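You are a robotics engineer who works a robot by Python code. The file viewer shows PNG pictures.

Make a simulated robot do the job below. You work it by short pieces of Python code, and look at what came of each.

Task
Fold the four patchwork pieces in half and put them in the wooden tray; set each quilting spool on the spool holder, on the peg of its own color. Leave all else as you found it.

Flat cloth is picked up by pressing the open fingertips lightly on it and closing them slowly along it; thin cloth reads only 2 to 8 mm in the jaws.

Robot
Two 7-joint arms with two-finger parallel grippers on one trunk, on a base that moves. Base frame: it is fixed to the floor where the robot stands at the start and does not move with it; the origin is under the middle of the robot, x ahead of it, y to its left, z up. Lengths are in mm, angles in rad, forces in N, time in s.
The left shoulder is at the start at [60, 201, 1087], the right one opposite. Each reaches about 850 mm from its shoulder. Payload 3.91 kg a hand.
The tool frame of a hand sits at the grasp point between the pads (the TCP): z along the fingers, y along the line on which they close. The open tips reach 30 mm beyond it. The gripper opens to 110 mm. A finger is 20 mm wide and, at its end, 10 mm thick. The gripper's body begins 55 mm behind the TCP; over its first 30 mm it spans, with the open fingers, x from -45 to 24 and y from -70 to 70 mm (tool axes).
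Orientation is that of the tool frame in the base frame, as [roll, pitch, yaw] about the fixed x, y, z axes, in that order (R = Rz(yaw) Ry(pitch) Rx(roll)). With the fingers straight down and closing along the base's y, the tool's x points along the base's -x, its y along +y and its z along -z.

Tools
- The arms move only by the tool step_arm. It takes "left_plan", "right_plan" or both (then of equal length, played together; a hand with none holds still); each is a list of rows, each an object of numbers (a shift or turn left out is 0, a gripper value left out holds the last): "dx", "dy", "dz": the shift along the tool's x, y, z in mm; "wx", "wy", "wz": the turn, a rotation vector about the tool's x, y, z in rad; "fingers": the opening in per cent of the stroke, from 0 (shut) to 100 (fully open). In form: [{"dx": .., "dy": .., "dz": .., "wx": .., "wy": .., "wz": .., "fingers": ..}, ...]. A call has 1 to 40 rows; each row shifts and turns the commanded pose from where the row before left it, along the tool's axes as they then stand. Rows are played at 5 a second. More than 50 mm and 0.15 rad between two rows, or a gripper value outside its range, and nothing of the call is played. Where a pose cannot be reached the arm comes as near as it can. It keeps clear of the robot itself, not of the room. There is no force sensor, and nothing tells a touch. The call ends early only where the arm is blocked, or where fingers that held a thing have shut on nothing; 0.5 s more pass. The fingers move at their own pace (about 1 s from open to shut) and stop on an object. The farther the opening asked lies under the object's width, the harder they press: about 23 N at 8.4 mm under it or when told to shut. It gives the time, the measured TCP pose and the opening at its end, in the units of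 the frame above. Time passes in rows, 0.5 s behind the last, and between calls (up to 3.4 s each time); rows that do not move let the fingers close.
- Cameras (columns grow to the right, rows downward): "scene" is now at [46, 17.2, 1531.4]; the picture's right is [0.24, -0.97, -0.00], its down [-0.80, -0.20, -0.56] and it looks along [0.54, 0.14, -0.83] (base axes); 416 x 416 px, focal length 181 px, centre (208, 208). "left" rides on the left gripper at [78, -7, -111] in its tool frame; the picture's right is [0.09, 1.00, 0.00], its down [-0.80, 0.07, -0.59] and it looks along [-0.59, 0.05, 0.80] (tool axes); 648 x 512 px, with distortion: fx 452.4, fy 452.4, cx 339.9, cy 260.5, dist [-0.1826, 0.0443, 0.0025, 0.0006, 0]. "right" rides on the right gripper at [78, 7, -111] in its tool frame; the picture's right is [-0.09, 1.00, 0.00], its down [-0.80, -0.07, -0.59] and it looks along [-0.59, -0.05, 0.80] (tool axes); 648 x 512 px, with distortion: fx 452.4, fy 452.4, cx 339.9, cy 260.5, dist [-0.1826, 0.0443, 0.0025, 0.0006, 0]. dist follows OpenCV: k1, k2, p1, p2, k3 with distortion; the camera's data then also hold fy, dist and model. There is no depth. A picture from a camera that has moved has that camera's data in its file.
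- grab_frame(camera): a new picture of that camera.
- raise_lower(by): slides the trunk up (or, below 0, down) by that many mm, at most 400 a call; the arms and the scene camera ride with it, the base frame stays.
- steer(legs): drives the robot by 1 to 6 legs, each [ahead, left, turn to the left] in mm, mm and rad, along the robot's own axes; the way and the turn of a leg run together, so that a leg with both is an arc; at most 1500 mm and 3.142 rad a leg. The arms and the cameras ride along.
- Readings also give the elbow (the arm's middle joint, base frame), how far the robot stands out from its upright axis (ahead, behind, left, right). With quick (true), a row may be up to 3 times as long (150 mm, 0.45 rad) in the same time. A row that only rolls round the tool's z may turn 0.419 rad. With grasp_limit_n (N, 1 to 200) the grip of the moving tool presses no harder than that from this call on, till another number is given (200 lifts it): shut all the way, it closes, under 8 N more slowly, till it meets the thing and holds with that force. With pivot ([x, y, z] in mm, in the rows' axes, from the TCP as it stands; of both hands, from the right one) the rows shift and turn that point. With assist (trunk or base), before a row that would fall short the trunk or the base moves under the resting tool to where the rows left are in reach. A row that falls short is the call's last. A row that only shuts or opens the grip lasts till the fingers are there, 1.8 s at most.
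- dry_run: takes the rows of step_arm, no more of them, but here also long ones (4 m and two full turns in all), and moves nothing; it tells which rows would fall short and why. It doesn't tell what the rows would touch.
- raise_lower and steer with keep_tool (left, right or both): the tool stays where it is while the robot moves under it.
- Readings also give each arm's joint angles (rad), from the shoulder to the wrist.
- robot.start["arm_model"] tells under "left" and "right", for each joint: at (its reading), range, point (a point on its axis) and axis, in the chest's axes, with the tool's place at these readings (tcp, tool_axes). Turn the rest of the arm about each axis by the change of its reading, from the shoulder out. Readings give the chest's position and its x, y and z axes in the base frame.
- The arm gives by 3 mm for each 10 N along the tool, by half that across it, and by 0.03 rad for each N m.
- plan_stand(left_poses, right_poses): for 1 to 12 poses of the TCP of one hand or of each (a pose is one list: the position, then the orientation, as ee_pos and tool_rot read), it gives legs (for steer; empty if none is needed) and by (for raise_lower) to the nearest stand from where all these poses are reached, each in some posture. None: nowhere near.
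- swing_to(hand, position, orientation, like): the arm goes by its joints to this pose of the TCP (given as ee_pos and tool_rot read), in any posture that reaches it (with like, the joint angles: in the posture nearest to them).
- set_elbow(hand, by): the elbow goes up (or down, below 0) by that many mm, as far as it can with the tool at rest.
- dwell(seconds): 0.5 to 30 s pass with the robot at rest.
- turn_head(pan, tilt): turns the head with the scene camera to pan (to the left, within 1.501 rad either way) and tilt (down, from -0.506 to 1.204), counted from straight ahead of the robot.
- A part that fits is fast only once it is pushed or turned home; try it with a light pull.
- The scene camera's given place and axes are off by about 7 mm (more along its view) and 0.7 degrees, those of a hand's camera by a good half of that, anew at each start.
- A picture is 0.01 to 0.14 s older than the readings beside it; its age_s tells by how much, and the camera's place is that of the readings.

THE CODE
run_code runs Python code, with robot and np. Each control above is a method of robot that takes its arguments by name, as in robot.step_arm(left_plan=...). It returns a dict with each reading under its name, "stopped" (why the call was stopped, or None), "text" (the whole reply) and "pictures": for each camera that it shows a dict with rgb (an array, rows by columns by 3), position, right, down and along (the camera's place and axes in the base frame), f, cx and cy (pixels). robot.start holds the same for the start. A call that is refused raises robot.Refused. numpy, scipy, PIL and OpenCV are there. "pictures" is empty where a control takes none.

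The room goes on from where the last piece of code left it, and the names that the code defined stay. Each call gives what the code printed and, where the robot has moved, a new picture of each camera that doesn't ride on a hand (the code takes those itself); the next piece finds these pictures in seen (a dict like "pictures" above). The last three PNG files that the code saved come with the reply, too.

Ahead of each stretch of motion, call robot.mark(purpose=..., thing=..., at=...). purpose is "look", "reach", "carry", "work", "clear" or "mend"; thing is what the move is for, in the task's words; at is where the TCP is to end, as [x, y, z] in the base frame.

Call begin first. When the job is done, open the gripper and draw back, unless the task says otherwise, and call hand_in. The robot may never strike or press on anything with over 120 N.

Request:
begin()

```text
The code runs in /workdir/runs/start0.
t: 0.0
left_ee_pos: [368.8, 78.1, 1025.2]
left_tool_rot: [-3.142, -0.002, 3.14]
left_finger_gap: 110.0
left_joint angles: [-0.517, 0.387, -0.03, 1.967, -0.358, 0.986, 0.716]
left_elbow: [171.0, 250.0, 1403.0]
right_ee_pos: [409.8, -326.1, 987.7]
right_tool_rot: [3.14, -0.002, 3.142]
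right_finger_gap: 110.0
right_joint angles: [0.426, 0.314, 0.241, 1.876, -0.518, 0.953, 0.105]
right_elbow: [155.0, -352.0, 1374.0]
trunk travel left (down, up): [-531.0, 59.0]
robot x, y, heading: [-2.8, -3.4, 0.001]
stands out: [460.0, 290.0, 320.0, 420.0]
chest position: [1.7, -0.6, 1087.0]
chest axes: [[1.0, 0.0, -0.0015], [0.0, 1.0, 0.0006], [0.0015, -0.0006, 1.0]]
head pan, tilt: [0.243, 0.974]
at 0 s; pictures: scene
```

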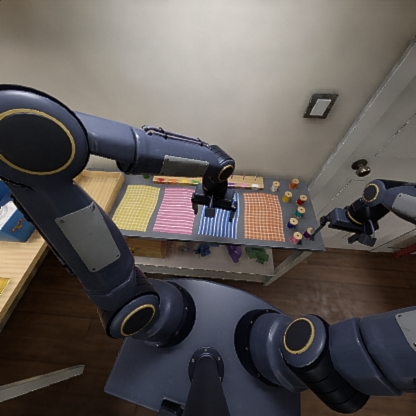

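```python
from PIL import Image
import cv2, json
print({k:(v if k not in('pictures',) else list(v.keys())) for k,v in robot.start.items()})
def save(pic,name,scale=1,crop=None):
    im=Image.fromarray(pic['rgb'])
    if crop: im=im.crop(crop)
    if scale!=1: im=im.resize((int(im.width*scale),int(im.height*scale)),Image.LANCZOS)
    im.save(name)
P={}
for c in ['scene','left','right']:
    r=robot.grab_frame(camera=c)
    P[c]=r['pictures'][c]
    print(c,{k:v for k,v in P[c].items() if k!='rgb'})
save(P['scene'],'s.png',4,(80,130,380,330))
save(P['left'],'l.png',1.5);save(P['right'],'r.png',1.5)
```

```text
{'stopped': None, 'text': 't: 0.0\nleft_ee_pos: [368.8, 78.1, 1025.2]\nleft_tool_rot: [-3.142, -0.002, 3.14]\nleft_finger_gap: 110.0\nleft_joint angles: [-0.517, 0.387, -0.03, 1.967, -0.358, 0.986, 0.716]\nleft_elbow: [171.0, 250.0, 1403.0]\nright_ee_pos: [409.8, -326.1, 987.7]\nright_tool_rot: [3.14, -0.002, 3.142]\nright_finger_gap: 110.0\nright_joint angles: [0.426, 0.314, 0.241, 1.876, -0.518, 0.953, 0.105]\nright_elbow: [155.0, -352.0, 1374.0]\ntrunk travel left (down, up): [-531.0, 59.0]\nrobot x, y, heading: [-2.8, -3.4, 0.001]\nstands out: [460.0, 290.0, 320.0, 420.0]\nchest position: [1.7, -0.6, 1087.0]\nchest axes: [[1.0, 0.0, -0.0015], [0.0, 1.0, 0.0006], [0.0015, -0.0006, 1.0]]\nhead pan, tilt: [0.243, 0.974]', 't': 0.0, 'left_ee_pos': [368.8, 78.1, 1025.2], 'left_tool_rot': [-3.142, -0.002, 3.14], 'left_finger_gap': 110.0, 'left_joint angles': [-0.517, 0.387, -0.03, 1.967, -0.358, 0.986, 0.716], 'left_elbow': [171.0, 250.0, 1403.0], 'right_ee_pos': [409.8, -326.1, 987.7], 'right_tool_rot': [3.14, -0.002, 3.142], 'right_finger_gap': 110.0, 'right_joint angles': [0.426, 0.314, 0.241, 1.876, -0.518, 0.953, 0.105], 'right_elbow': [155.0, -352.0, 1374.0], 'trunk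 travel left (down, up)': [-531.0, 59.0], 'robot x, y, heading': [-2.8, -3.4, 0.001], 'stands out': [460.0, 290.0, 320.0, 420.0], 'chest position': [1.7, -0.6, 1087.0], 'chest axes': [[1.0, 0.0, -0.0015], [0.0, 1.0, 0.0006], [0.0015, -0.0006, 1.0]], 'head pan, tilt': [0.243, 0.974], 'pictures': ['scene', 'right', 'left'], 'arm_model': {'left': {'at': [-0.51697, 0.38676, -0.03054, 1.96751, -0.35762, 0.98698, 0.71524], 'range': [[-2.25147, 2.25147], [-1.46608, 2.05949], [-2.56563, 2.56563], [0.03491, 2.6529], [-2.86234, 2.86234], [-2.00713, 2.00713], [-3.00197, 3.00197]], 'point': [[58.6, 146.8, -151.0], [58.3, 202.0, 0.2], [91.4, 216.5, 94.9], [168.7, 250.4, 316.0], [231.6, 195.7, 261.1], [365.3, 79.4, 144.4], [365.5, 79.4, 74.4]], 'axis': [[-0.0014, 0.3435, 0.9392], [0.4947, 0.8165, -0.2978], [-0.3265, -0.143, -0.9343], [0.4699, 0.8331, -0.2917], [-0.6303, 0.548, 0.5499], [0.6565, 0.7543, 0.0007], [-0.0017, 0.0005, 1.0]], 'slides': [False, False, False, False, False, False, False], 'tcp': [365.7, 79.3, -60.6], 'tool_axes': [[-1.0, 0.0009, -0.0017], [0.0009, 1.0, -0.0005], [0.0017, -0.0005, -1.0]]}, 'right': {'at': [0.42638, 0.31468, 0.24086, 1.87675, -0.51836, 0.9533, 0.10437], 'range': [[-2.25147, 2.25147], [-1.46608, 2.05949], [-2.56563, 2.56563], [0.03491, 2.6529], [-2.86234, 2.86234], [-2.00713, 2.00713], [-3.00197, 3.00197]], 'point': [[58.6, -145.7, -150.8], [58.3, -200.8, 0.4], [86.8, -246.0, 86.6], [153.1, -351.5, 287.8], [234.2, -343.0, 230.1], [406.4, -325.0, 107.5], [406.5, -325.0, 37.5]], 'axis': [[0.0015, 0.3424, -0.9396], [0.4132, 0.8554, 0.3123], [0.2804, -0.4458, 0.8501], [0.1947, 0.8936, 0.4044], [0.8118, 0.0847, -0.5778], [-0.1037, 0.9946, 0.0001], [0.0016, 0.0002, -1.0]], 'slides': [False, False, False, False, False, False, False], 'tcp': [406.7, -325.0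, -97.5], 'tool_axes': [[-1.0, 0.0005, -0.0016], [0.0005, 1.0, 0.0002], [0.0016, 0.0002, -1.0]]}}}
scene {'position': array([  46. ,   17.2, 1531.4]), 'right': array([ 2.398e-01, -9.708e-01, -9.000e-04]), 'down': array([-0.8041, -0.198 , -0.5606]), 'along': array([ 0.544 ,  0.1352, -0.8281]), 'f': 180.8, 'cx': 208.0, 'cy': 208.0, 'age_s': 0.023}
left {'position': array([ 292.6,   70.5, 1138.1]), 'right': array([-0.0875,  0.9962,  0.001 ]), 'down': array([0.8041, 0.07  , 0.5904]), 'along': array([ 0.588 ,  0.0524, -0.8071]), 'f': 452.4, 'cx': 339.9, 'cy': 260.5, 'fy': 452.4, 'dist': array([-0.1826,  0.0443,  0.0025,  0.0006,  0.    ]), 'model': 'radial', 'age_s': 0.044}
right {'position': array([ 331.4, -319.4, 1099.8]), 'right': array([8.810e-02, 9.961e-01, 8.000e-04]), 'down': array([ 0.804 , -0.0716,  0.5904]), 'along': array([ 0.5882, -0.0514, -0.8072]), 'f': 452.4, 'cx': 339.9, 'cy': 260.5, 'fy': 452.4, 'dist': array([-0.1826,  0.0443,  0.0025,  0.0006,  0.    ]), 'model': 'radial', 'age_s': 0.035}
at 0 s; pictures: s.png, l.png, r.png
```

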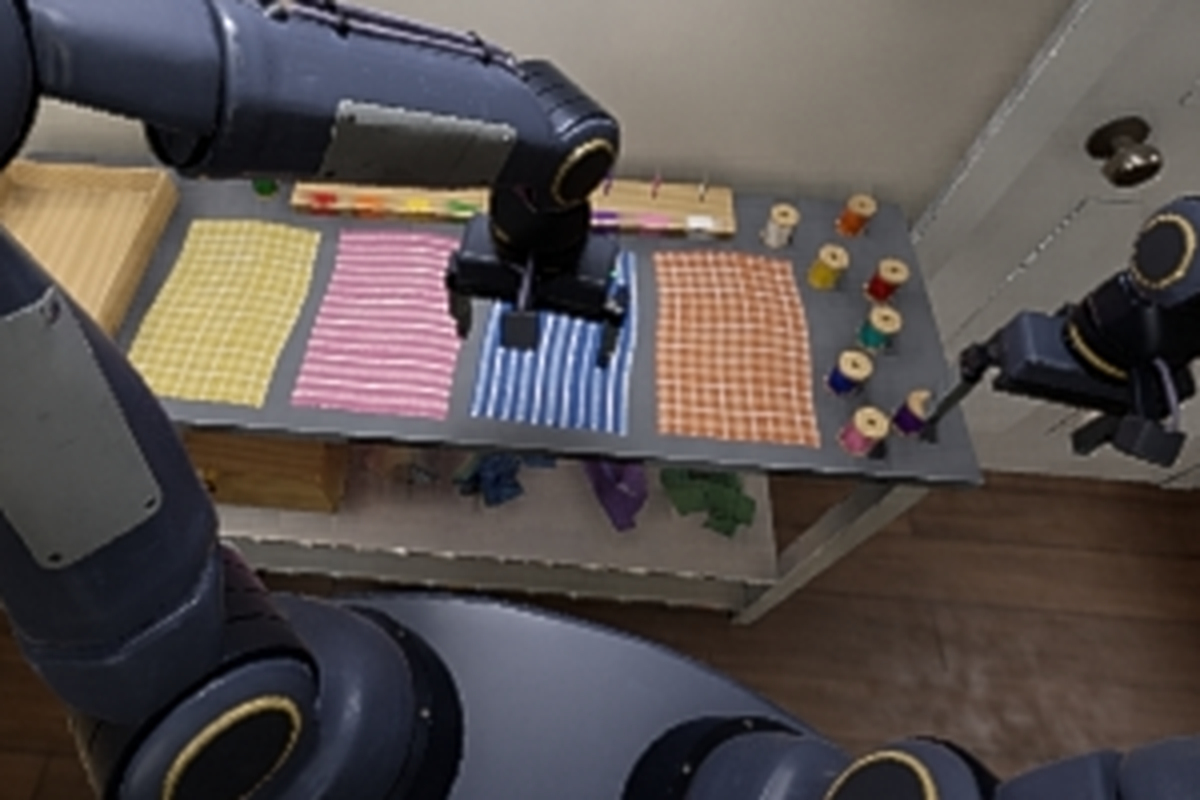

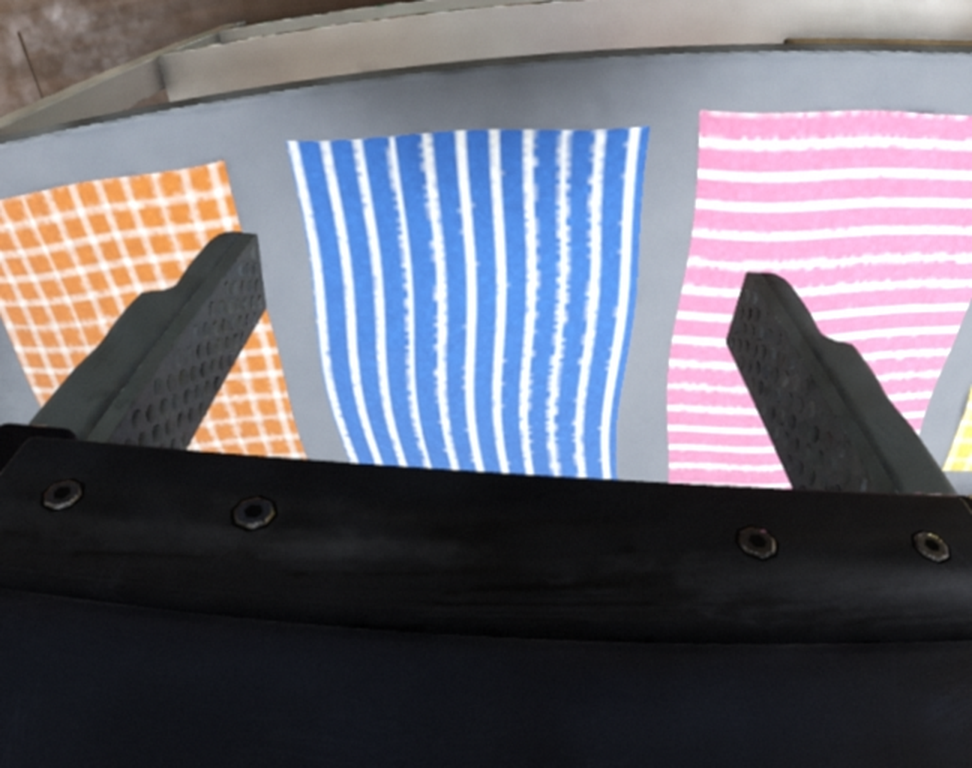

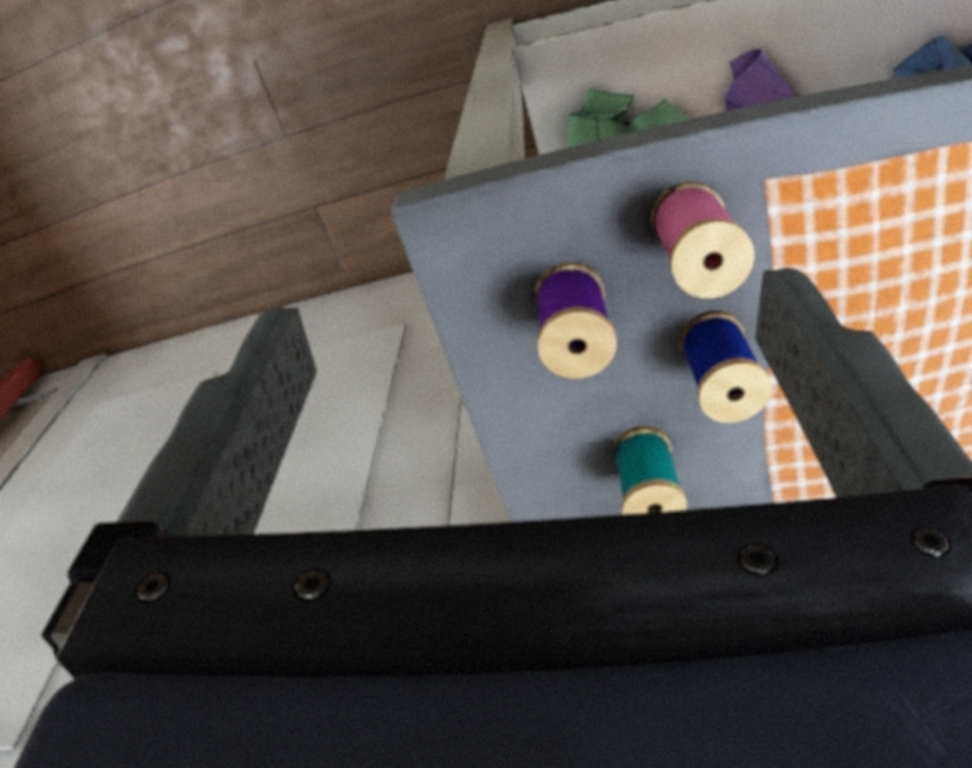

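```python
from scipy.spatial.transform import Rotation as Rot
np.set_printoptions(precision=1,suppress=True)
def K_(p): return np.array([[p['f'],0,p['cx']],[0,p.get('fy',p['f']),p['cy']],[0,0,1.]])
def ray(p,u,v):
    if 'dist' in p:
        x,y=cv2.undistortPointsIter(np.array([[[u,v]]],float),K_(p),np.array(p['dist'],float),None,None,(3,100,1e-9))[0,0]
    else: x,y=(u-p['cx'])/p['f'],(v-p['cy'])/p['f']
    d=np.array(p['right'])*x+np.array(p['down'])*y+np.array(p['along'])
    return np.array(p['position'],float),d/np.linalg.norm(d)
def onz(p,u,v,z):
    o,d=ray(p,u,v); return o+d*(z-o[2])/d[2]
def proj(p,X):
    X=np.atleast_2d(np.array(X,float))-p['position']
    c=np.stack([X@p['right'],X@p['down'],X@p['along']],1)
    x=c[:,0]/c[:,2];y=c[:,1]/c[:,2]
    if 'dist' in p:
        k1,k2,p1,p2,k3=p['dist'];r2=x*x+y*y;f=1+k1*r2+k2*r2*r2
        x,y=x*f+2*p1*x*y+p2*(r2+2*x*x),y*f+p1*(r2+2*y*y)+2*p2*x*y
    return np.stack([x*p['f']+p['cx'],y*p['f']+p['cy']],1)
def tri(obs):
    A=np.zeros((3,3));b=np.zeros(3);R=[]
    for p,u,v in obs:
        o,d=ray(p,u,v);M=np.eye(3)-np.outer(d,d);A+=M;b+=M@o;R.append((o,M))
    X=np.linalg.solve(A,b)
    return X,[round(float(np.linalg.norm(M@(X-o))),1) for o,M in R]
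def zoom(p,name,crop,s,grid=10):
    from PIL import ImageDraw
    im=Image.fromarray(p['rgb']).crop(crop); im=im.resize((im.width*s,im.height*s),Image.BICUBIC)
    d=ImageDraw.Draw(im)
    for u in range((crop[0]//grid+1)*grid,crop[2],grid):
        x=(u-crop[0]+.5)*s; d.line([x,0,x,8],fill='red'); d.text((x+1,8),str(u),fill='red')
    for v in range((crop[1]//grid+1)*grid,crop[3],grid):
        y=(v-crop[1]+.5)*s; d.line([0,y,8,y],fill='red'); d.text((9,y-5),str(v),fill='red')
    im.save(name)
S,L,Rr=P['scene'],P['left'],P['right']
def sc(x,y): return (80+x/4-.5,130+y/4-.5)
def hc(x,y): return (x/1.5-.5,y/1.5-.5)
print('orange near-left',tri([(S,*sc(658,433)),(L,*hc(223,160))]))
print('blue near-right',tri([(S,*sc(627,434)),(L,*hc(288,141))]))
print('blue near-left',tri([(S,*sc(472,416)),(L,*hc(649,127))]))
print('pink near-right',tri([(S,*sc(446,418)),(L,*hc(701,110))]))
print('orange near-right',tri([(S,*sc(820,446)),(Rr,*hc(766,179))]))
print('pink top',tri([(S,*sc(872,423)),(Rr,*hc(713,260))]))
print('blue top',tri([(S,*sc(855,365)),(Rr,*hc(735,394))]))
print('teal top',tri([(S,*sc(885,320)),(Rr,*hc(655,510))]))
print('table corner',tri([(S,*sc(982,482)),(Rr,*hc(394,208))]))
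zoom(S,'s1.png',(200,160,335,260),8)
zoom(S,'s2.png',(60,150,210,250),8)
save(S,'s.png',2.5)
```

```text
orange near-left (array([388.8, -50.5, 844.8]), [0.1, 0.1])
blue near-right (array([378.9, -19.3, 846.3]), [0.3, 0.3])
blue near-left (array([362. , 139.3, 842. ]), [2.3, 2.3])
pink near-right (array([353.5, 163.8, 838.7]), [4.5, 4.5])
orange near-right (array([ 427.8, -219.6,  823.7]), [2.4, 2.4])
pink top (array([ 440.7, -254.2,  871.5]), [2.9, 2.9])
blue top (array([ 504.6, -239.1,  871.8]), [2.0, 2.0])
teal top (array([ 568.4, -271. ,  875.1]), [1.9, 1.9])
table corner (array([ 427.7, -379.5,  823.7]), [3.6, 3.6])
at 0 s; pictures: s1.png, s2.png, s.png
```

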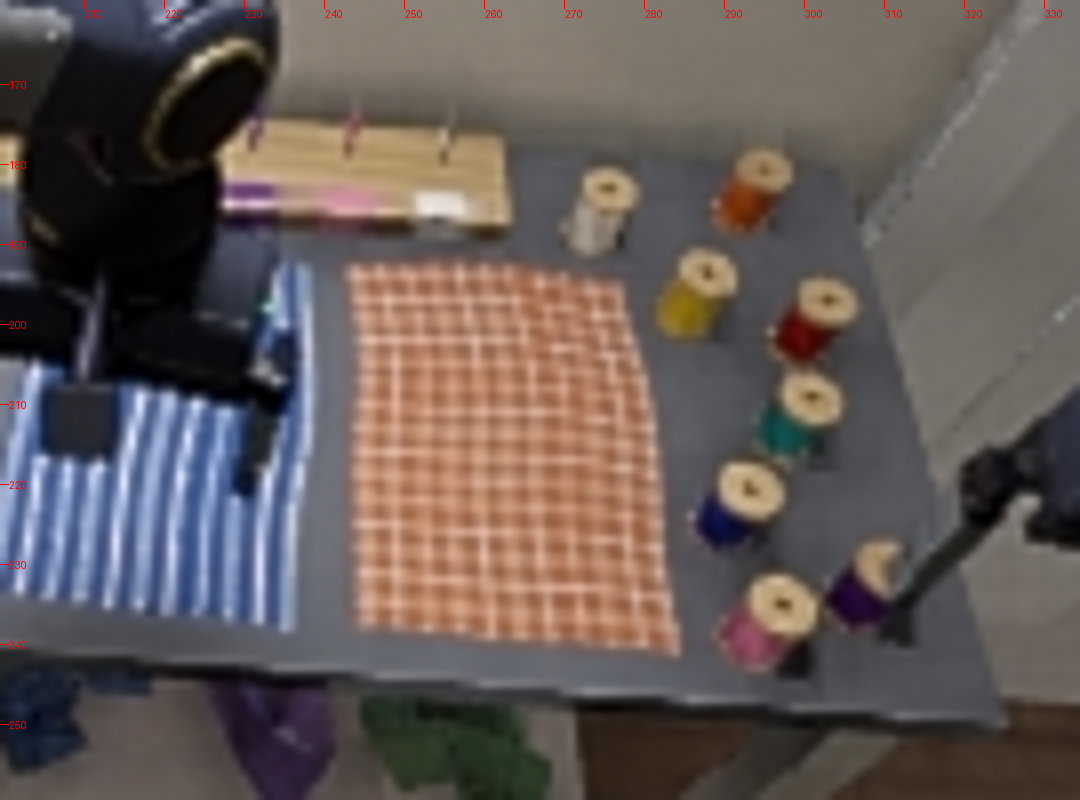

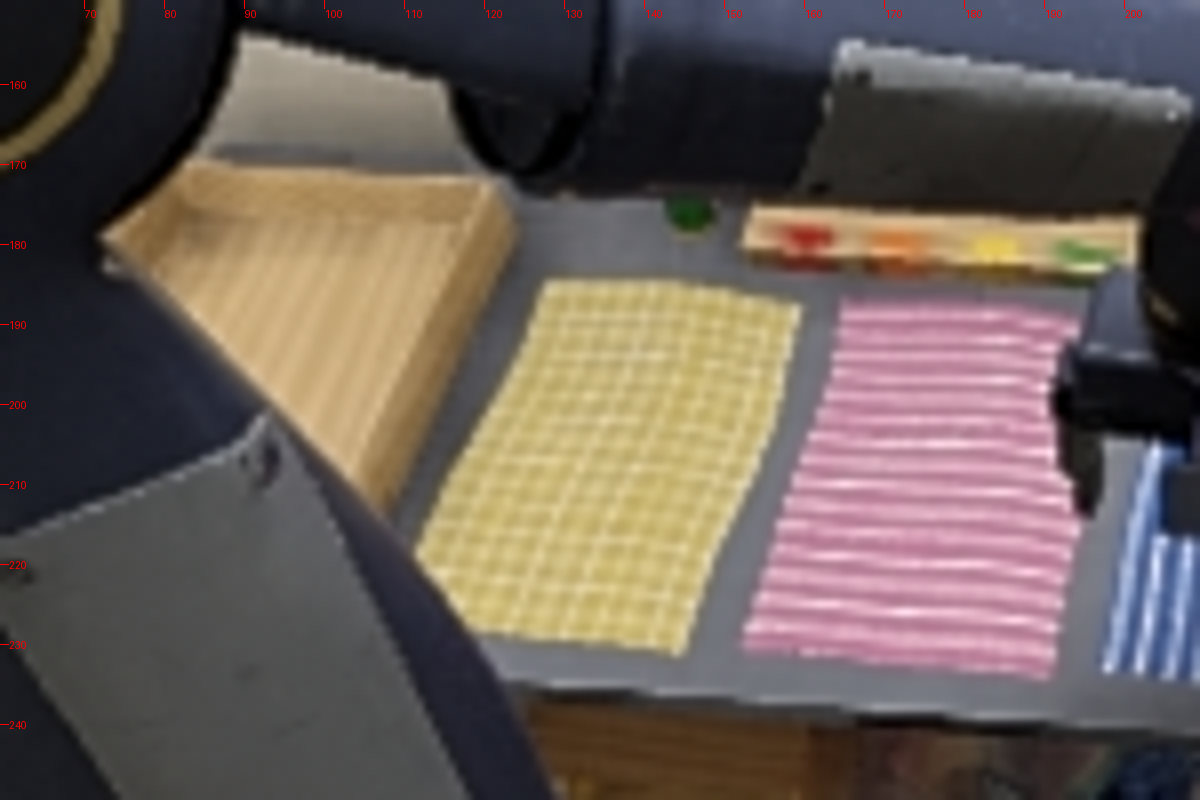

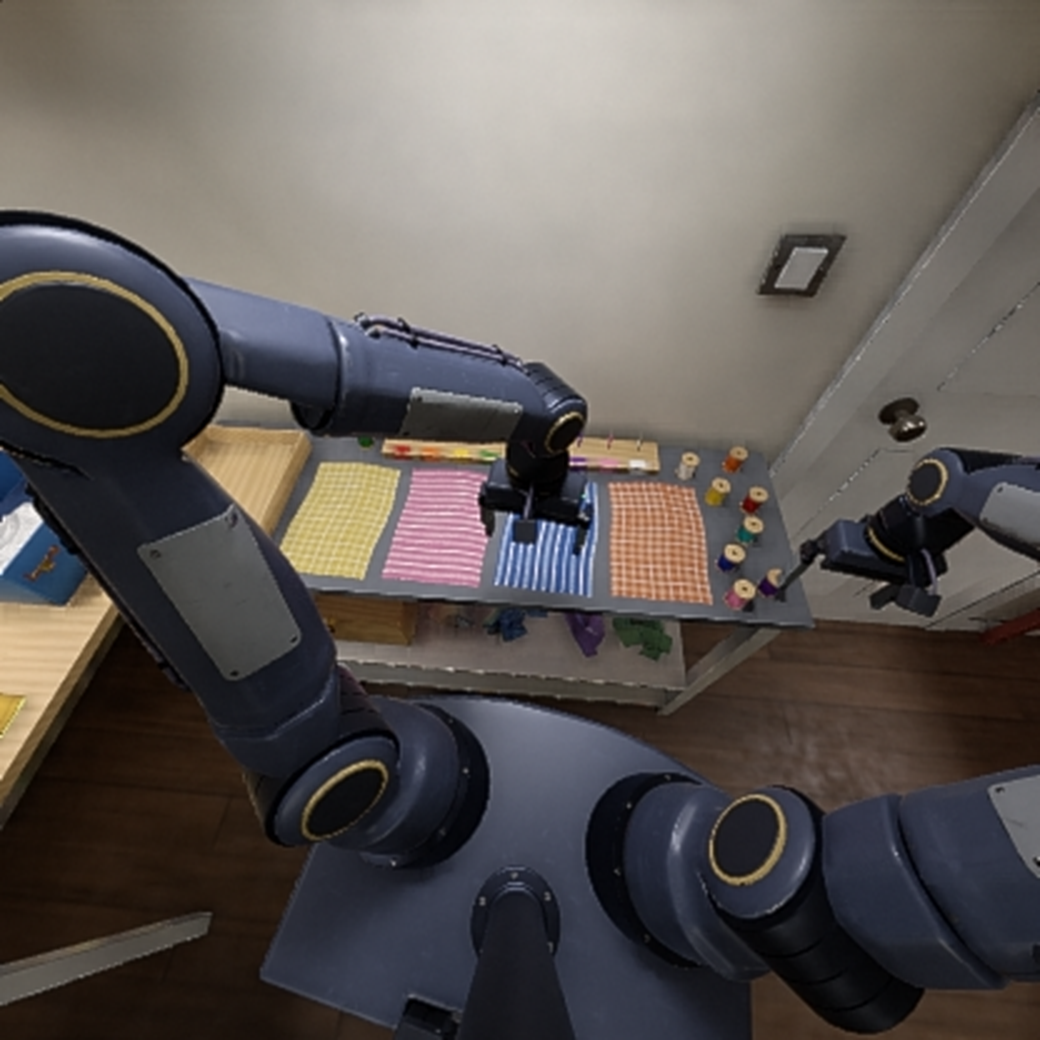

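```python
from PIL import ImageDraw
def topview(p,z,xr,yr,s=1.0,name=None,grid=50):
    # up = +x, left = +y
    xs=np.arange(xr[1],xr[0],-1/s); ys=np.arange(yr[1],yr[0],-1/s)
    X,Y=np.meshgrid(xs,ys,indexing='ij')
    pts=np.stack([X.ravel(),Y.ravel(),np.full(X.size,z)],1)
    uv=proj(p,pts)
    c=(pts-p['position'])@p['along']; 
    lat=np.linalg.norm((pts-p['position'])-np.outer(c,p['along']),axis=1)
    bad=(c<1)|(('dist' in p)&(lat>1.3*c))
    uv[bad]=-10
    uv=uv.reshape(*X.shape,2).astype(np.float32)
    im=cv2.remap(p['rgb'],uv[...,0],uv[...,1],cv2.INTER_CUBIC)
    if name:
        I=Image.fromarray(im);d=ImageDraw.Draw(I,'RGBA')
        for x in range(int(np.ceil(xr[0]/grid))*grid,int(xr[1]),grid):
            r=(xr[1]-x)*s; d.line([0,r,I.width,r],fill=(0,255,255,70)); d.text((2,r),str(x),fill=(255,0,0))
        for y in range(int(np.ceil(yr[0]/grid))*grid,int(yr[1]),grid):
            r=(yr[1]-y)*s; d.line([r,0,r,I.height],fill=(0,255,255,70)); d.text((r+2,2),str(y),fill=(255,0,0))
        I.save(name)
    return im
topview(S,825,(200,900),(-500,900),1.0,'t1.png')
topview(L,825,(300,700),(-300,400),1.6,'t2.png')
topview(Rr,825,(300,700),(-500,200),1.6,'t3.png')
```

```text
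at 0 s; pictures: t1.png, t2.png, t3.png
```

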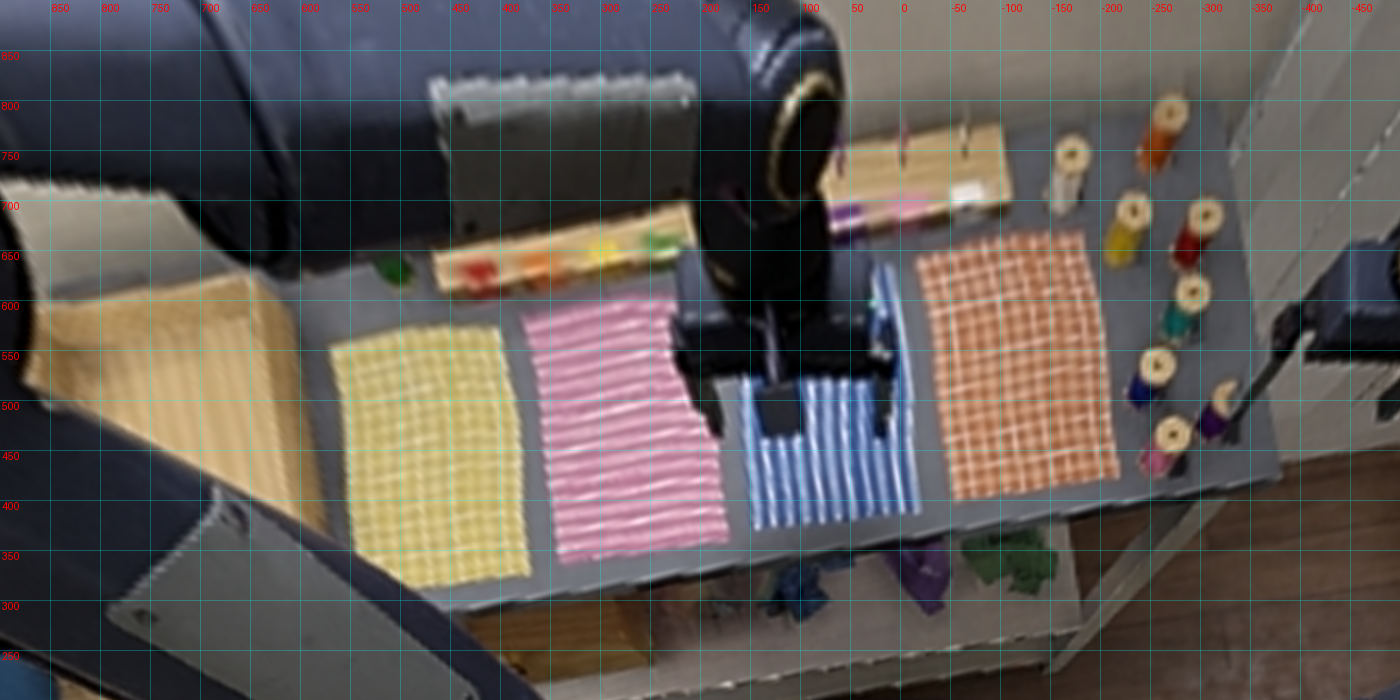

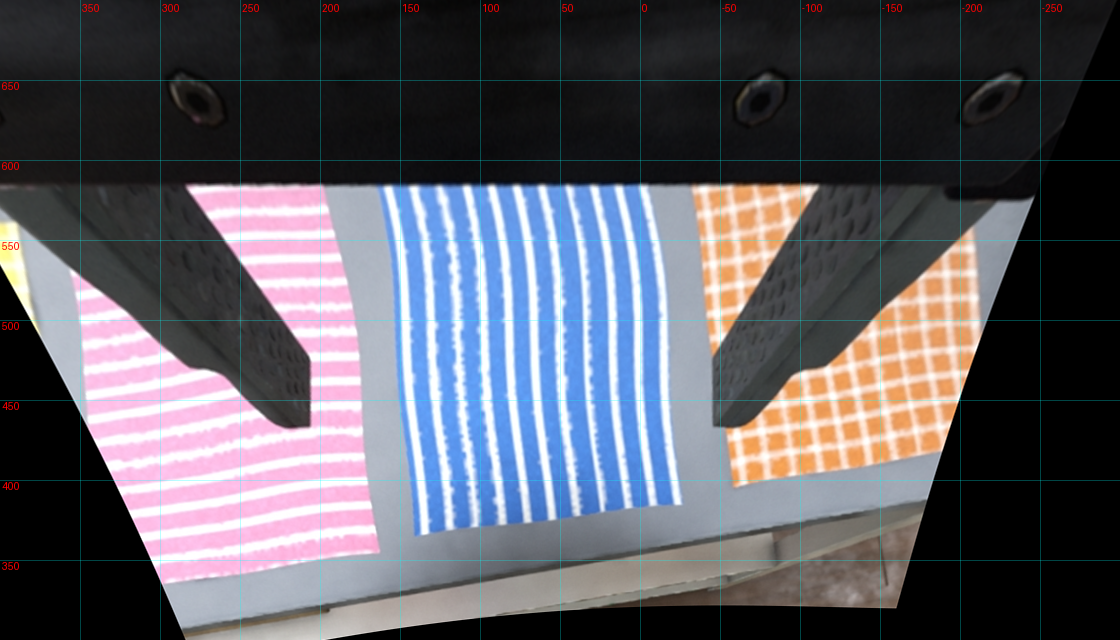

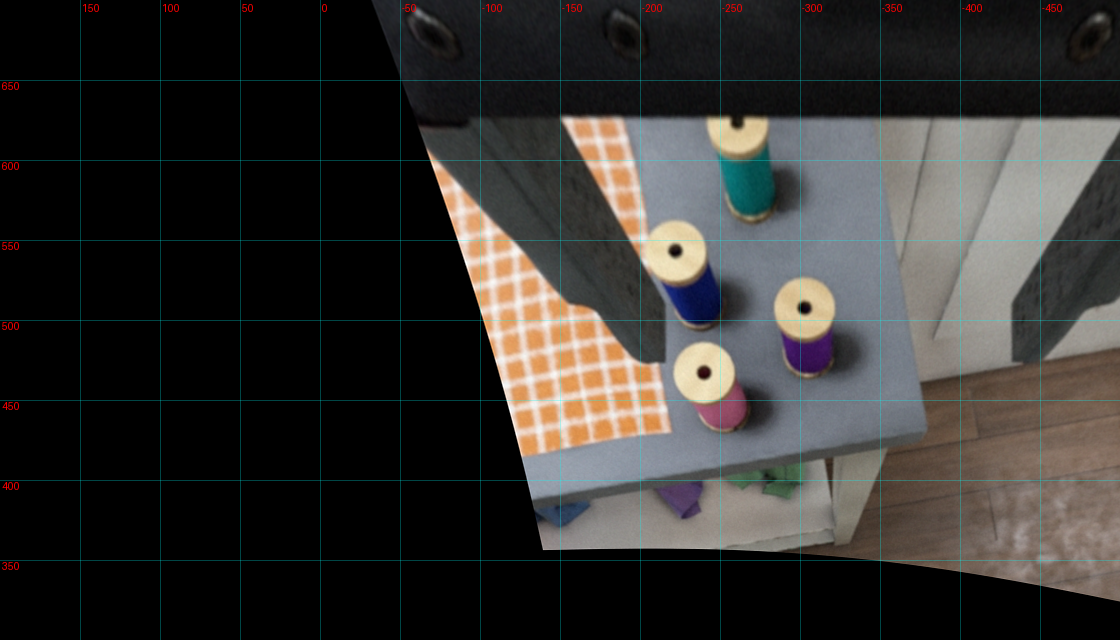

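```python
robot.mark(purpose="look",thing="wooden tray",at=[368.8,78.1,1025.2])
r=robot.turn_head(pan=1.15,tilt=0.95)
print(r['text'])
S2=robot.grab_frame(camera='scene')['pictures']['scene']
save(S2,'s.png',2.5)
topview(S2,825,(-600,900),(-100,1400),0.7,'t1.png',grid=100)
```

```text
t: 1.6
left_ee_pos: [368.9, 78.3, 1025.1]
left_tool_rot: [3.14, -0.002, 3.14]
left_finger_gap: 110.0
left_joint angles: [-0.517, 0.387, -0.031, 1.967, -0.358, 0.988, 0.714]
left_elbow: [171.0, 249.0, 1403.0]
right_ee_pos: [409.6, -326.0, 987.9]
right_tool_rot: [3.14, -0.002, 3.142]
right_finger_gap: 110.0
right_joint angles: [0.426, 0.314, 0.241, 1.876, -0.517, 0.955, 0.105]
right_elbow: [155.0, -352.0, 1374.0]
trunk travel left (down, up): [-531.0, 59.0]
robot x, y, heading: [-2.8, -3.4, 0.001]
stands out: [460.0, 290.0, 320.0, 420.0]
chest position: [1.7, -0.6, 1087.0]
chest axes: [[1.0, 0.0, -0.0015], [0.0, 1.0, 0.0006], [0.0015, -0.0006, 1.0]]
head pan, tilt: [1.15, 0.951]
at 2 s; pictures: scene, s.png, t1.png
```

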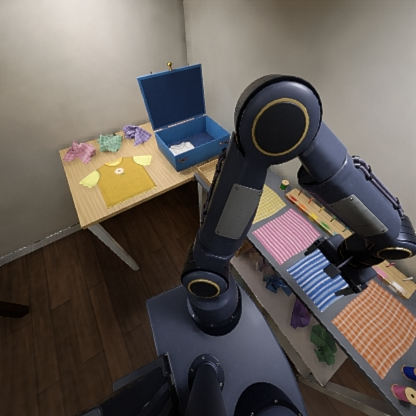

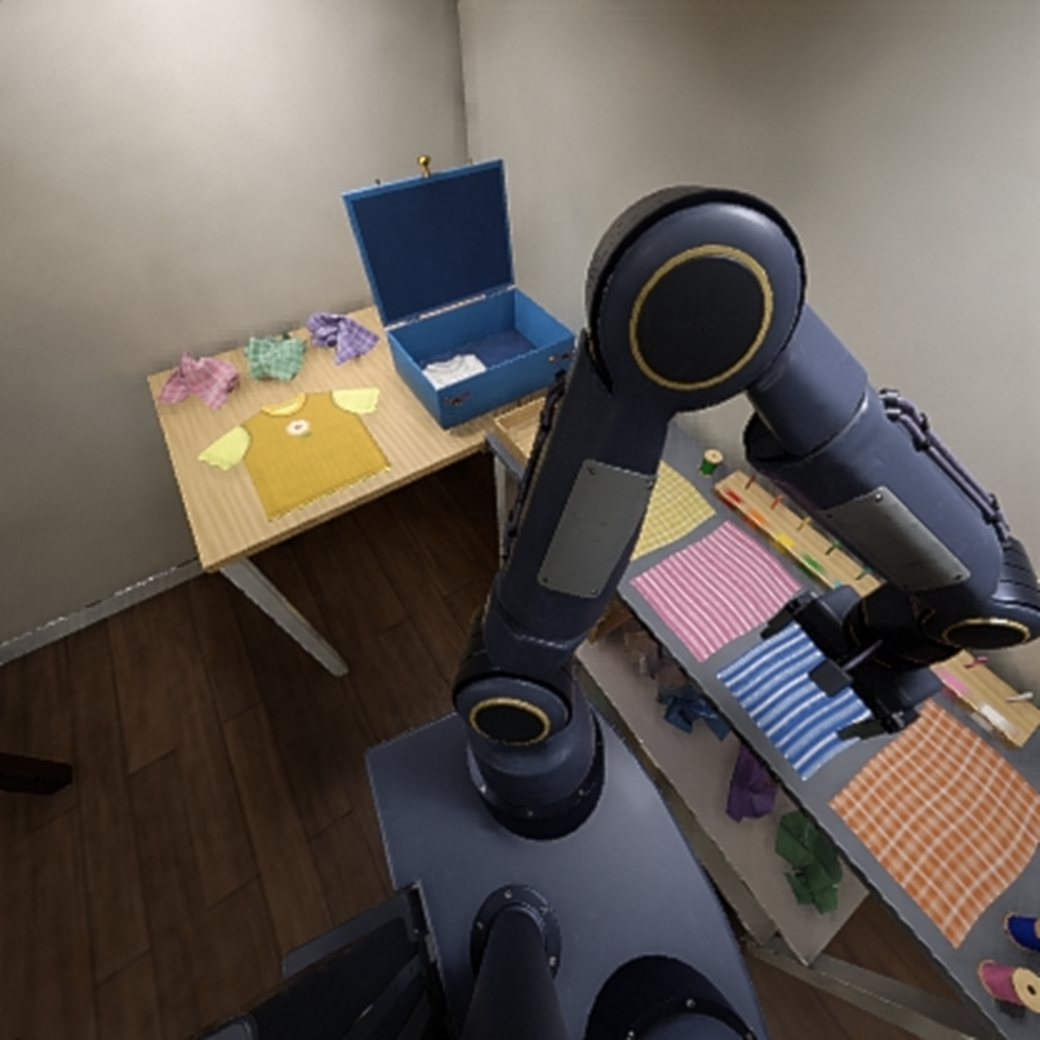

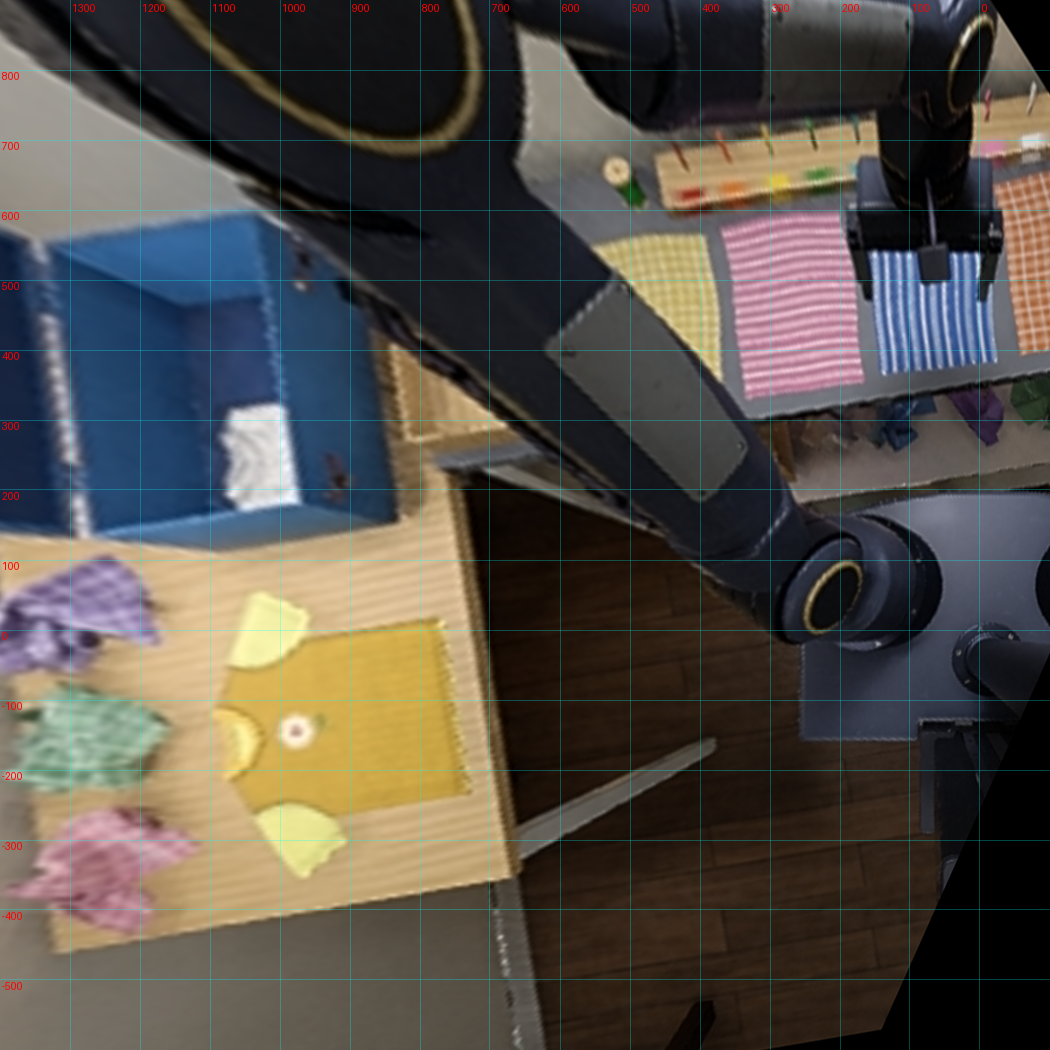

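```python
from scipy.spatial.transform import Slerp
from scipy.interpolate import PchipInterpolator
TH=np.radians(9.6)
U=np.array([np.cos(TH),np.sin(TH),0]);V=np.array([-np.sin(TH),np.cos(TH),0]);Z=np.array([0,0,1.])
def W(u,v,z): return u*U+v*V+z*Z
def T(p): p=np.array(p,float); return np.stack([p@U,p@V,p[...,2]],-1)
def RM(rpy): return Rot.from_euler('xyz',rpy).as_matrix()
def Rdown(xyaw,tilt=0.,roll=0.):
    # tool x heading (rad, relative to table u), fingers down; tilt>0 swings the tips to -x (away from the camera)
    a=TH+xyaw; x=np.array([np.cos(a),np.sin(a),0]); z=-Z; y=np.cross(z,x)
    return np.stack([x,y,z],1)@Rot.from_rotvec([0,-tilt,0]).as_matrix()@Rot.from_rotvec([roll,0,0]).as_matrix()
ST=dict(r)
def pose(h,s=None):
    s=s or ST; return np.array(s[h+'_ee_pos'],float),RM(s[h+'_tool_rot'])
def dense(p0,R0,wps,rad=25,N=600):
    # polyline with rounded corners; returns pos,rot,fingers,cost
    ps=[p0]+[np.array(w[0],float) for w in wps]; Rs=[R0]
    for w in wps: Rs.append(w[1] if len(w)>1 and w[1] is not None else Rs[-1])
    n=len(ps)-1
    t=np.linspace(0,n,N*n+1)
    Pp=np.stack([np.interp(t,range(n+1),[p[k] for p in ps]) for k in range(3)],1)
    for i in range(1,n):
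        la=np.linalg.norm(ps[i]-ps[i-1]);lb=np.linalg.norm(ps[i+1]-ps[i])
        if la<1e-6 or lb<1e-6: continue
        ri=rad[i-1] if hasattr(rad,'__len__') else rad
        if ri<=0: continue
        fa=min(ri/la,.5);fb=min(ri/lb,.5)
        A=ps[i]+(ps[i-1]-ps[i])*fa;B=ps[i]+(ps[i+1]-ps[i])*fb
        m=(t>=i-fa)&(t<=i+fb); s=((t[m]-(i-fa))/(fa+fb))[:,None]
        Pp[m]=(1-s)**2*A+2*s*(1-s)*ps[i]+s*s*B
    return t,Pp,Slerp(range(n+1),Rot.from_matrix(Rs))(t)
def plan(hands,speed=40,wspeed=0.13,rad=25,ease=True,start=None):
    # hands: {'left':[(pos,R,fingers),...]}; equal waypoint counts; speed per row, may be a list per segment
    D={};cost=None
    for h,wps in hands.items():
        p0,R0=(start or {}).get(h) or pose(h)
        t,Pp,Rr_=dense(p0,R0,wps,rad); D[h]=(t,Pp,Rr_,wps)
        sp=np.array(speed,float)[np.minimum(t[:-1].astype(int),len(wps)-1)] if hasattr(speed,'__len__') else speed
        c=np.maximum(np.linalg.norm(np.diff(Pp,axis=0),axis=1)/sp,(Rr_[:-1].inv()*Rr_[1:]).magnitude()/wspeed)
        cost=c if cost is None else np.maximum(cost,c)
    C=np.r_[0,np.cumsum(cost+1e-9)];tot=C[-1]
    n=max(1,int(np.ceil(tot+(1.0 if ease and tot>1.5 else 0))))
    w=np.ones(n)
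    if ease and n>2: w[0]=w[-1]=.5
    s=np.r_[0,np.cumsum(w)]/w.sum()*tot
    idx=np.clip(np.searchsorted(C,s),0,len(C)-1); idx[0]=0; idx[-1]=len(C)-1
    out={}
    for h,(t,Pp,Rr_,wps) in D.items():
        rows=[];f=[GF[h]]
        for w_ in wps: f.append(w_[2] if len(w_)>2 and w_[2] is not None else f[-1])
        for a,b in zip(idx[:-1],idx[1:]):
            d=Rr_[a].inv().apply(Pp[b]-Pp[a]);wv=(Rr_[a].inv()*Rr_[b]).as_rotvec()
            row=dict(zip(['dx','dy','dz','wx','wy','wz'],map(float,np.r_[d,wv])))
            k=min(int(np.ceil(t[b]-1e-9)),len(wps)); 
            if any(abs(x-f[0])>1e-9 for x in f[:k+1]): row['fingers']=float(f[k])
            rows.append(row)
        out[h+'_plan']=rows
    return out
GF={'left':100.,'right':100.}
def rep(r=None):
    r=r or ST
    for h in('left','right'):
        p,R=pose(h,r); print(h,'uvz',T(p),'z-axis',np.round(T(R[:,2]),3).tolist(),'xyaw %.1f'%np.degrees(np.arctan2(R[1,0],R[0,0])-TH),'gap',r[h+'_finger_gap'],'q',r[h+'_joint angles'],'elb',T(r[h+'_elbow']))
    b=r['robot x, y, heading'];print('t',r['t'],'base uv',T([b[0],b[1],0])[:2],'head %.1f'%np.degrees(b[2]-TH),'stopped:',r['stopped'],'out',r['stands out'],'chest z',r['chest position'][2])
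def upd(r):
    ST.clear();ST.update(r);return r
def run(pl,quiet=False,**kw):
    n=len(next(iter(pl.values())))
    for i in range(0,n,40):
        r=upd(robot.step_arm(**{k:v[i:i+40] for k,v in pl.items()},**kw))
        for k,v in pl.items():
            for row in v[i:i+40]:
                if 'fingers' in row: GF[k[:-5]]=row['fingers']
        if r['stopped']: print('STOP',r['text']);break
    if not quiet: print('rows',n);rep()
    return r
def dry(pl):
    r=robot.dry_run(**pl); print(len(next(iter(pl.values()))),r['text'][:900]); return r
PICS=[]
def snap(*cams):
    o=[]
    for c in cams:
        r=robot.grab_frame(camera=c);p=dict(r['pictures'][c]);p['cam']=c
        if c!='scene': p['tcp'],p['R']=pose(c,r if c+'_ee_pos' in r else None); p['gap']=ST[c+'_finger_gap']
        p['id']=len(PICS);PICS.append(p);o.append(p)
    return o
for c in('left','right'):
    P[c]['cam']=c;P[c]['tcp'],P[c]['R']=pose(c,robot.start);P[c]['id']=len(PICS);P[c]['gap']=110;PICS.append(P[c])
print('leg',T(onz(S2,340/2.5,672/2.5,0)),'edge',[T(onz(S2,*q,760)) for q in [(207/2.5,568/2.5),(487/2.5,443/2.5)]])
RL=Rdown(np.pi/2);RR=Rdown(-np.pi/2)
for sep in (140,125,110):
    dry(plan({'left':[(W(514,-205+sep/2,1000),RL),(W(514,-205+sep/2,856),RL)],'right':[(W(514,-205-sep/2,1000),RR),(W(514,-205-sep/2,856),RR)]}))
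```

```text
leg [-230.5  794.     0. ] edge [array([-251.8,  772.5,  760. ]), array([381.2, 760. , 760. ])]
18 every row is in reach
18 every row is in reach
18 every row is in reach
at 2 s; pictures: scene
```

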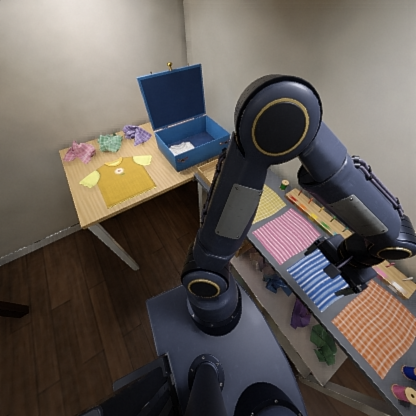

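```python
for sep in (95,80,50):
    dry(plan({'left':[(W(514,-205+sep/2,1000),RL),(W(514,-205+sep/2,856),RL)],'right':[(W(514,-205-sep/2,1000),RR),(W(514,-205-sep/2,856),RR)]}))
RL0=Rdown(np.pi/2-TH);RR0=Rdown(-np.pi/2-TH)
for (uu,vv) in [(514,250),(514,300),(560,250),(600,230),(600,200),(514,-250),(514,-300)]:
    print(uu,vv,end=' ')
    dry(plan({'left':[([450,vv/3+62,1050],RL0),([uu,vv+62,1030],RL0),([uu,vv+62,860],RL0)],'right':[([450,vv/3-62,1050],RR0),([uu,vv-62,1030],RR0),([uu,vv-62,860],RR0)]},speed=48,wspeed=.145))
print(robot.plan_stand.__doc__)
```

```text
18 every row is in reach
18 every row is in reach
18 left hand would fall short: row 14 (row 14: the arm would meet the other arm; short by 8.0 mm and 0.052 rad; another posture of the arm reaches the last pose; with assist the robot looks for a place from which the rows are in reach)
right hand would fall short: row 14 (row 14: the arm would meet the other arm; short by 7.0 mm and 0.07 rad; another posture of the arm reaches the last pose; with assist the robot looks for a place from which the rows are in reach)
514 250 20 every row is in reach
514 300 20 every row is in reach
560 250 20 every row is in reach
600 230 20 right hand would fall short: row 16 (row 16: joint 4 at its end (1 is at the shoulder); short by 14.0 mm and 0.0 rad; no clear posture reaches the last pose from here; it does with the base 71.0 mm ahead and 71.0 to the left; it does with the tool turned by [0.192, -0.192, 0.0] rad about the base axes; with assist the robot looks for a place from which the rows are in reach)
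600 200 20 every row is in reach
514 -250 19 every row is in reach
514 -300 20 every row is in reach
None
at 2 s; pictures: scene
```

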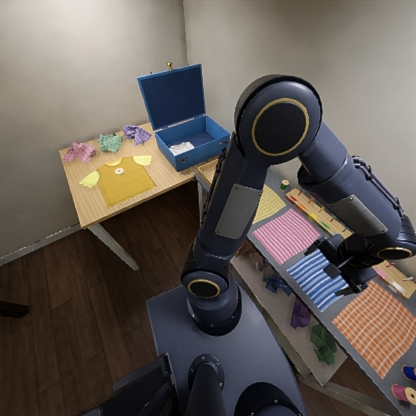

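```python
robot.mark(purpose="reach",thing="orange patchwork piece",at=W(514,-143,1000).tolist())
upd(robot.turn_head(pan=0.1,tilt=0.98))
upd(robot.steer(legs=[[0,0,float(TH)]]));rep()
s,l,r_=snap('scene','left','right')
save(s,'s.png',2.5);save(l,'l.png',1.5);save(r_,'r.png',1.5)
```

```text
left uvz [ 369.    78.3 1025.1] z-axis [-0.002, -0.0, -1.0] xyaw -180.1 gap 110.0 q [-0.517, 0.386, -0.031, 1.967, -0.356, 0.988, 0.714] elb [ 171.1  250.  1403. ]
right uvz [ 409.3 -326.   988. ] z-axis [-0.003, 0.0, -1.0] xyaw -180.1 gap 110.0 q [0.426, 0.314, 0.241, 1.876, -0.518, 0.956, 0.105] elb [ 154.3 -352.7 1374. ]
t 4.3 base uv [-3.6  0.3] head -0.2 stopped: None out [460.0, 290.0, 320.0, 420.0] chest z 1087.0
at 4 s; pictures: scene, s.png, l.png, r.png
```

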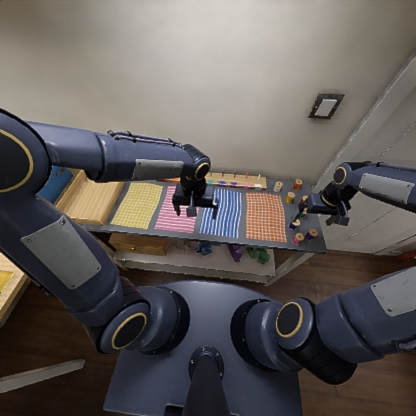

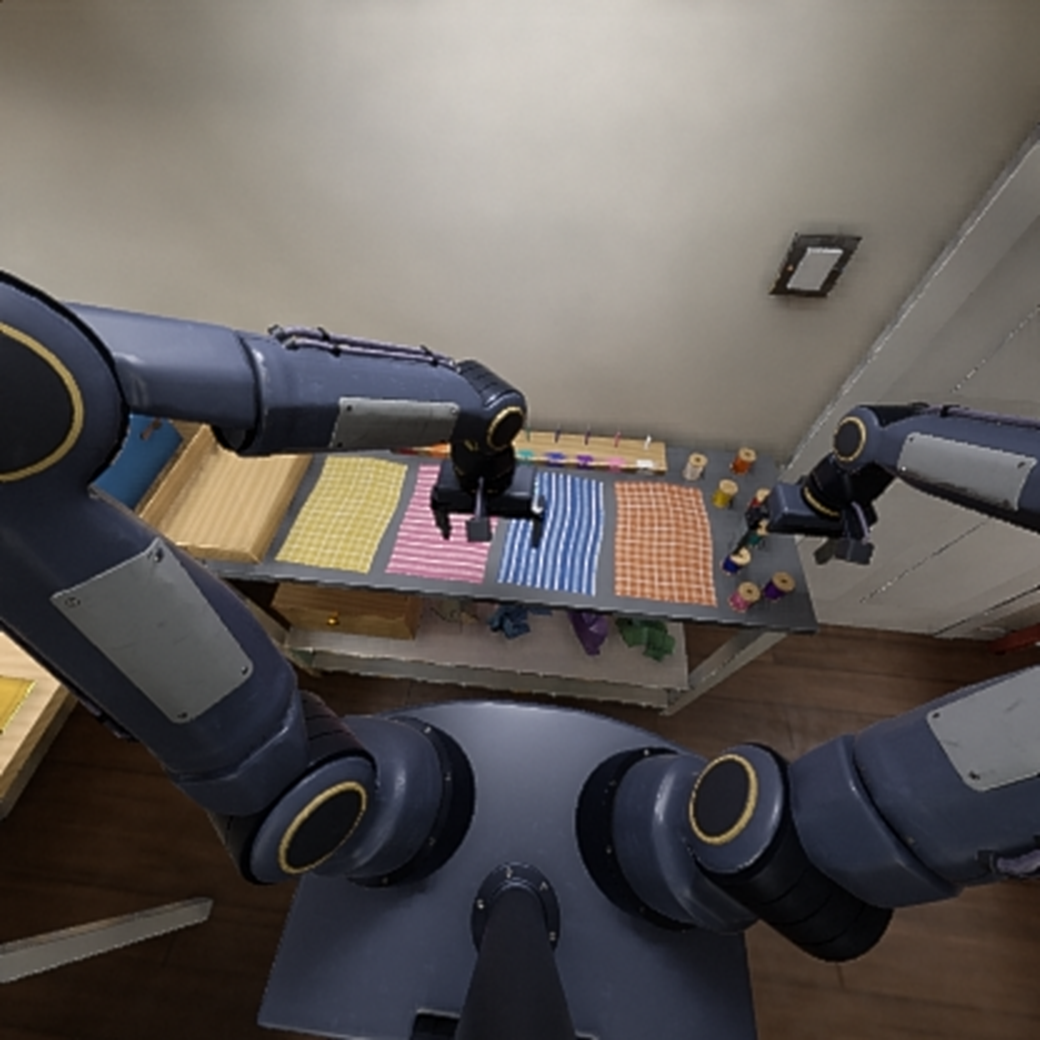

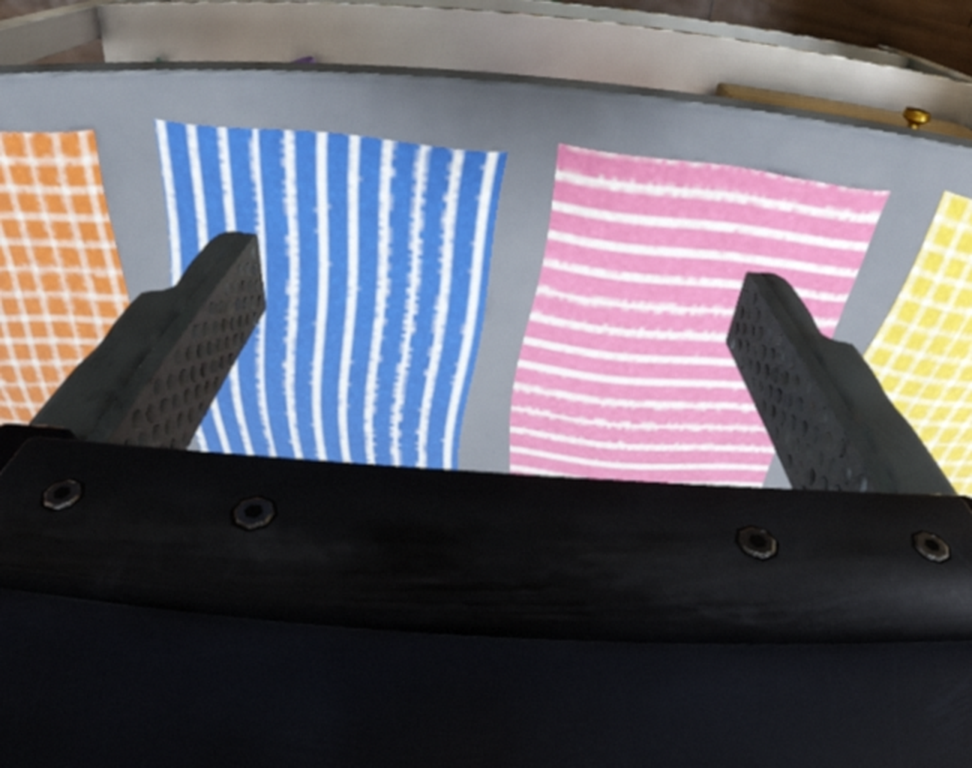

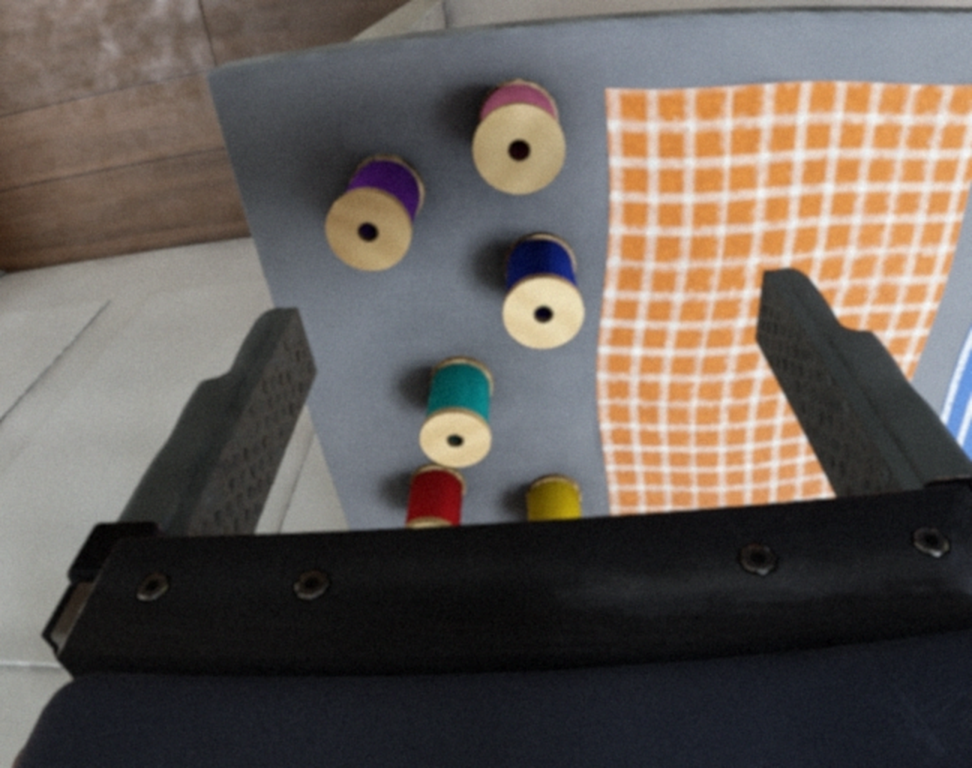

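```python
def topv(p,z,ur,vr,s=1.0,name=None,grid=50,marks=()):
    q=dict(p)
    for k in('position','right','down','along'): q[k]=T(p[k])
    im=topview(q,z,ur,vr,s,name,grid)
    return im
topv(s,825,(250,850),(-500,900),1.0,'t1.png')
pl=plan({'left':[(W(514,-140,1000),RL,36)],'right':[(W(514,-270,1000),RR,36)]})
dry(pl); run(pl)
s,l,r_=snap('scene','left','right')
save(l,'l.png',1.5);save(r_,'r.png',1.5)
```

```text
14 every row is in reach
rows 14
left uvz [ 512.6 -140.1 1000.3] z-axis [-0.004, 0.002, -1.0] xyaw 89.8 gap 39.4 q [-0.536, 1.14, 0.316, 0.958, -0.564, 1.356, -0.663] elb [ 324.4  101.3 1274. ]
right uvz [ 512.9 -269.7 1000.8] z-axis [-0.002, 0.002, -1.0] xyaw -90.3 gap 39.2 q [0.405, 0.611, 0.534, 1.52, -0.702, 1.199, -1.216] elb [ 237.8 -368.8 1321. ]
t 8.2 base uv [-3.6  0.3] head -0.2 stopped: None out [570.0, 290.0, 300.0, 450.0] chest z 1086.8
at 8 s; pictures: scene, t1.png, l.png, r.png
```

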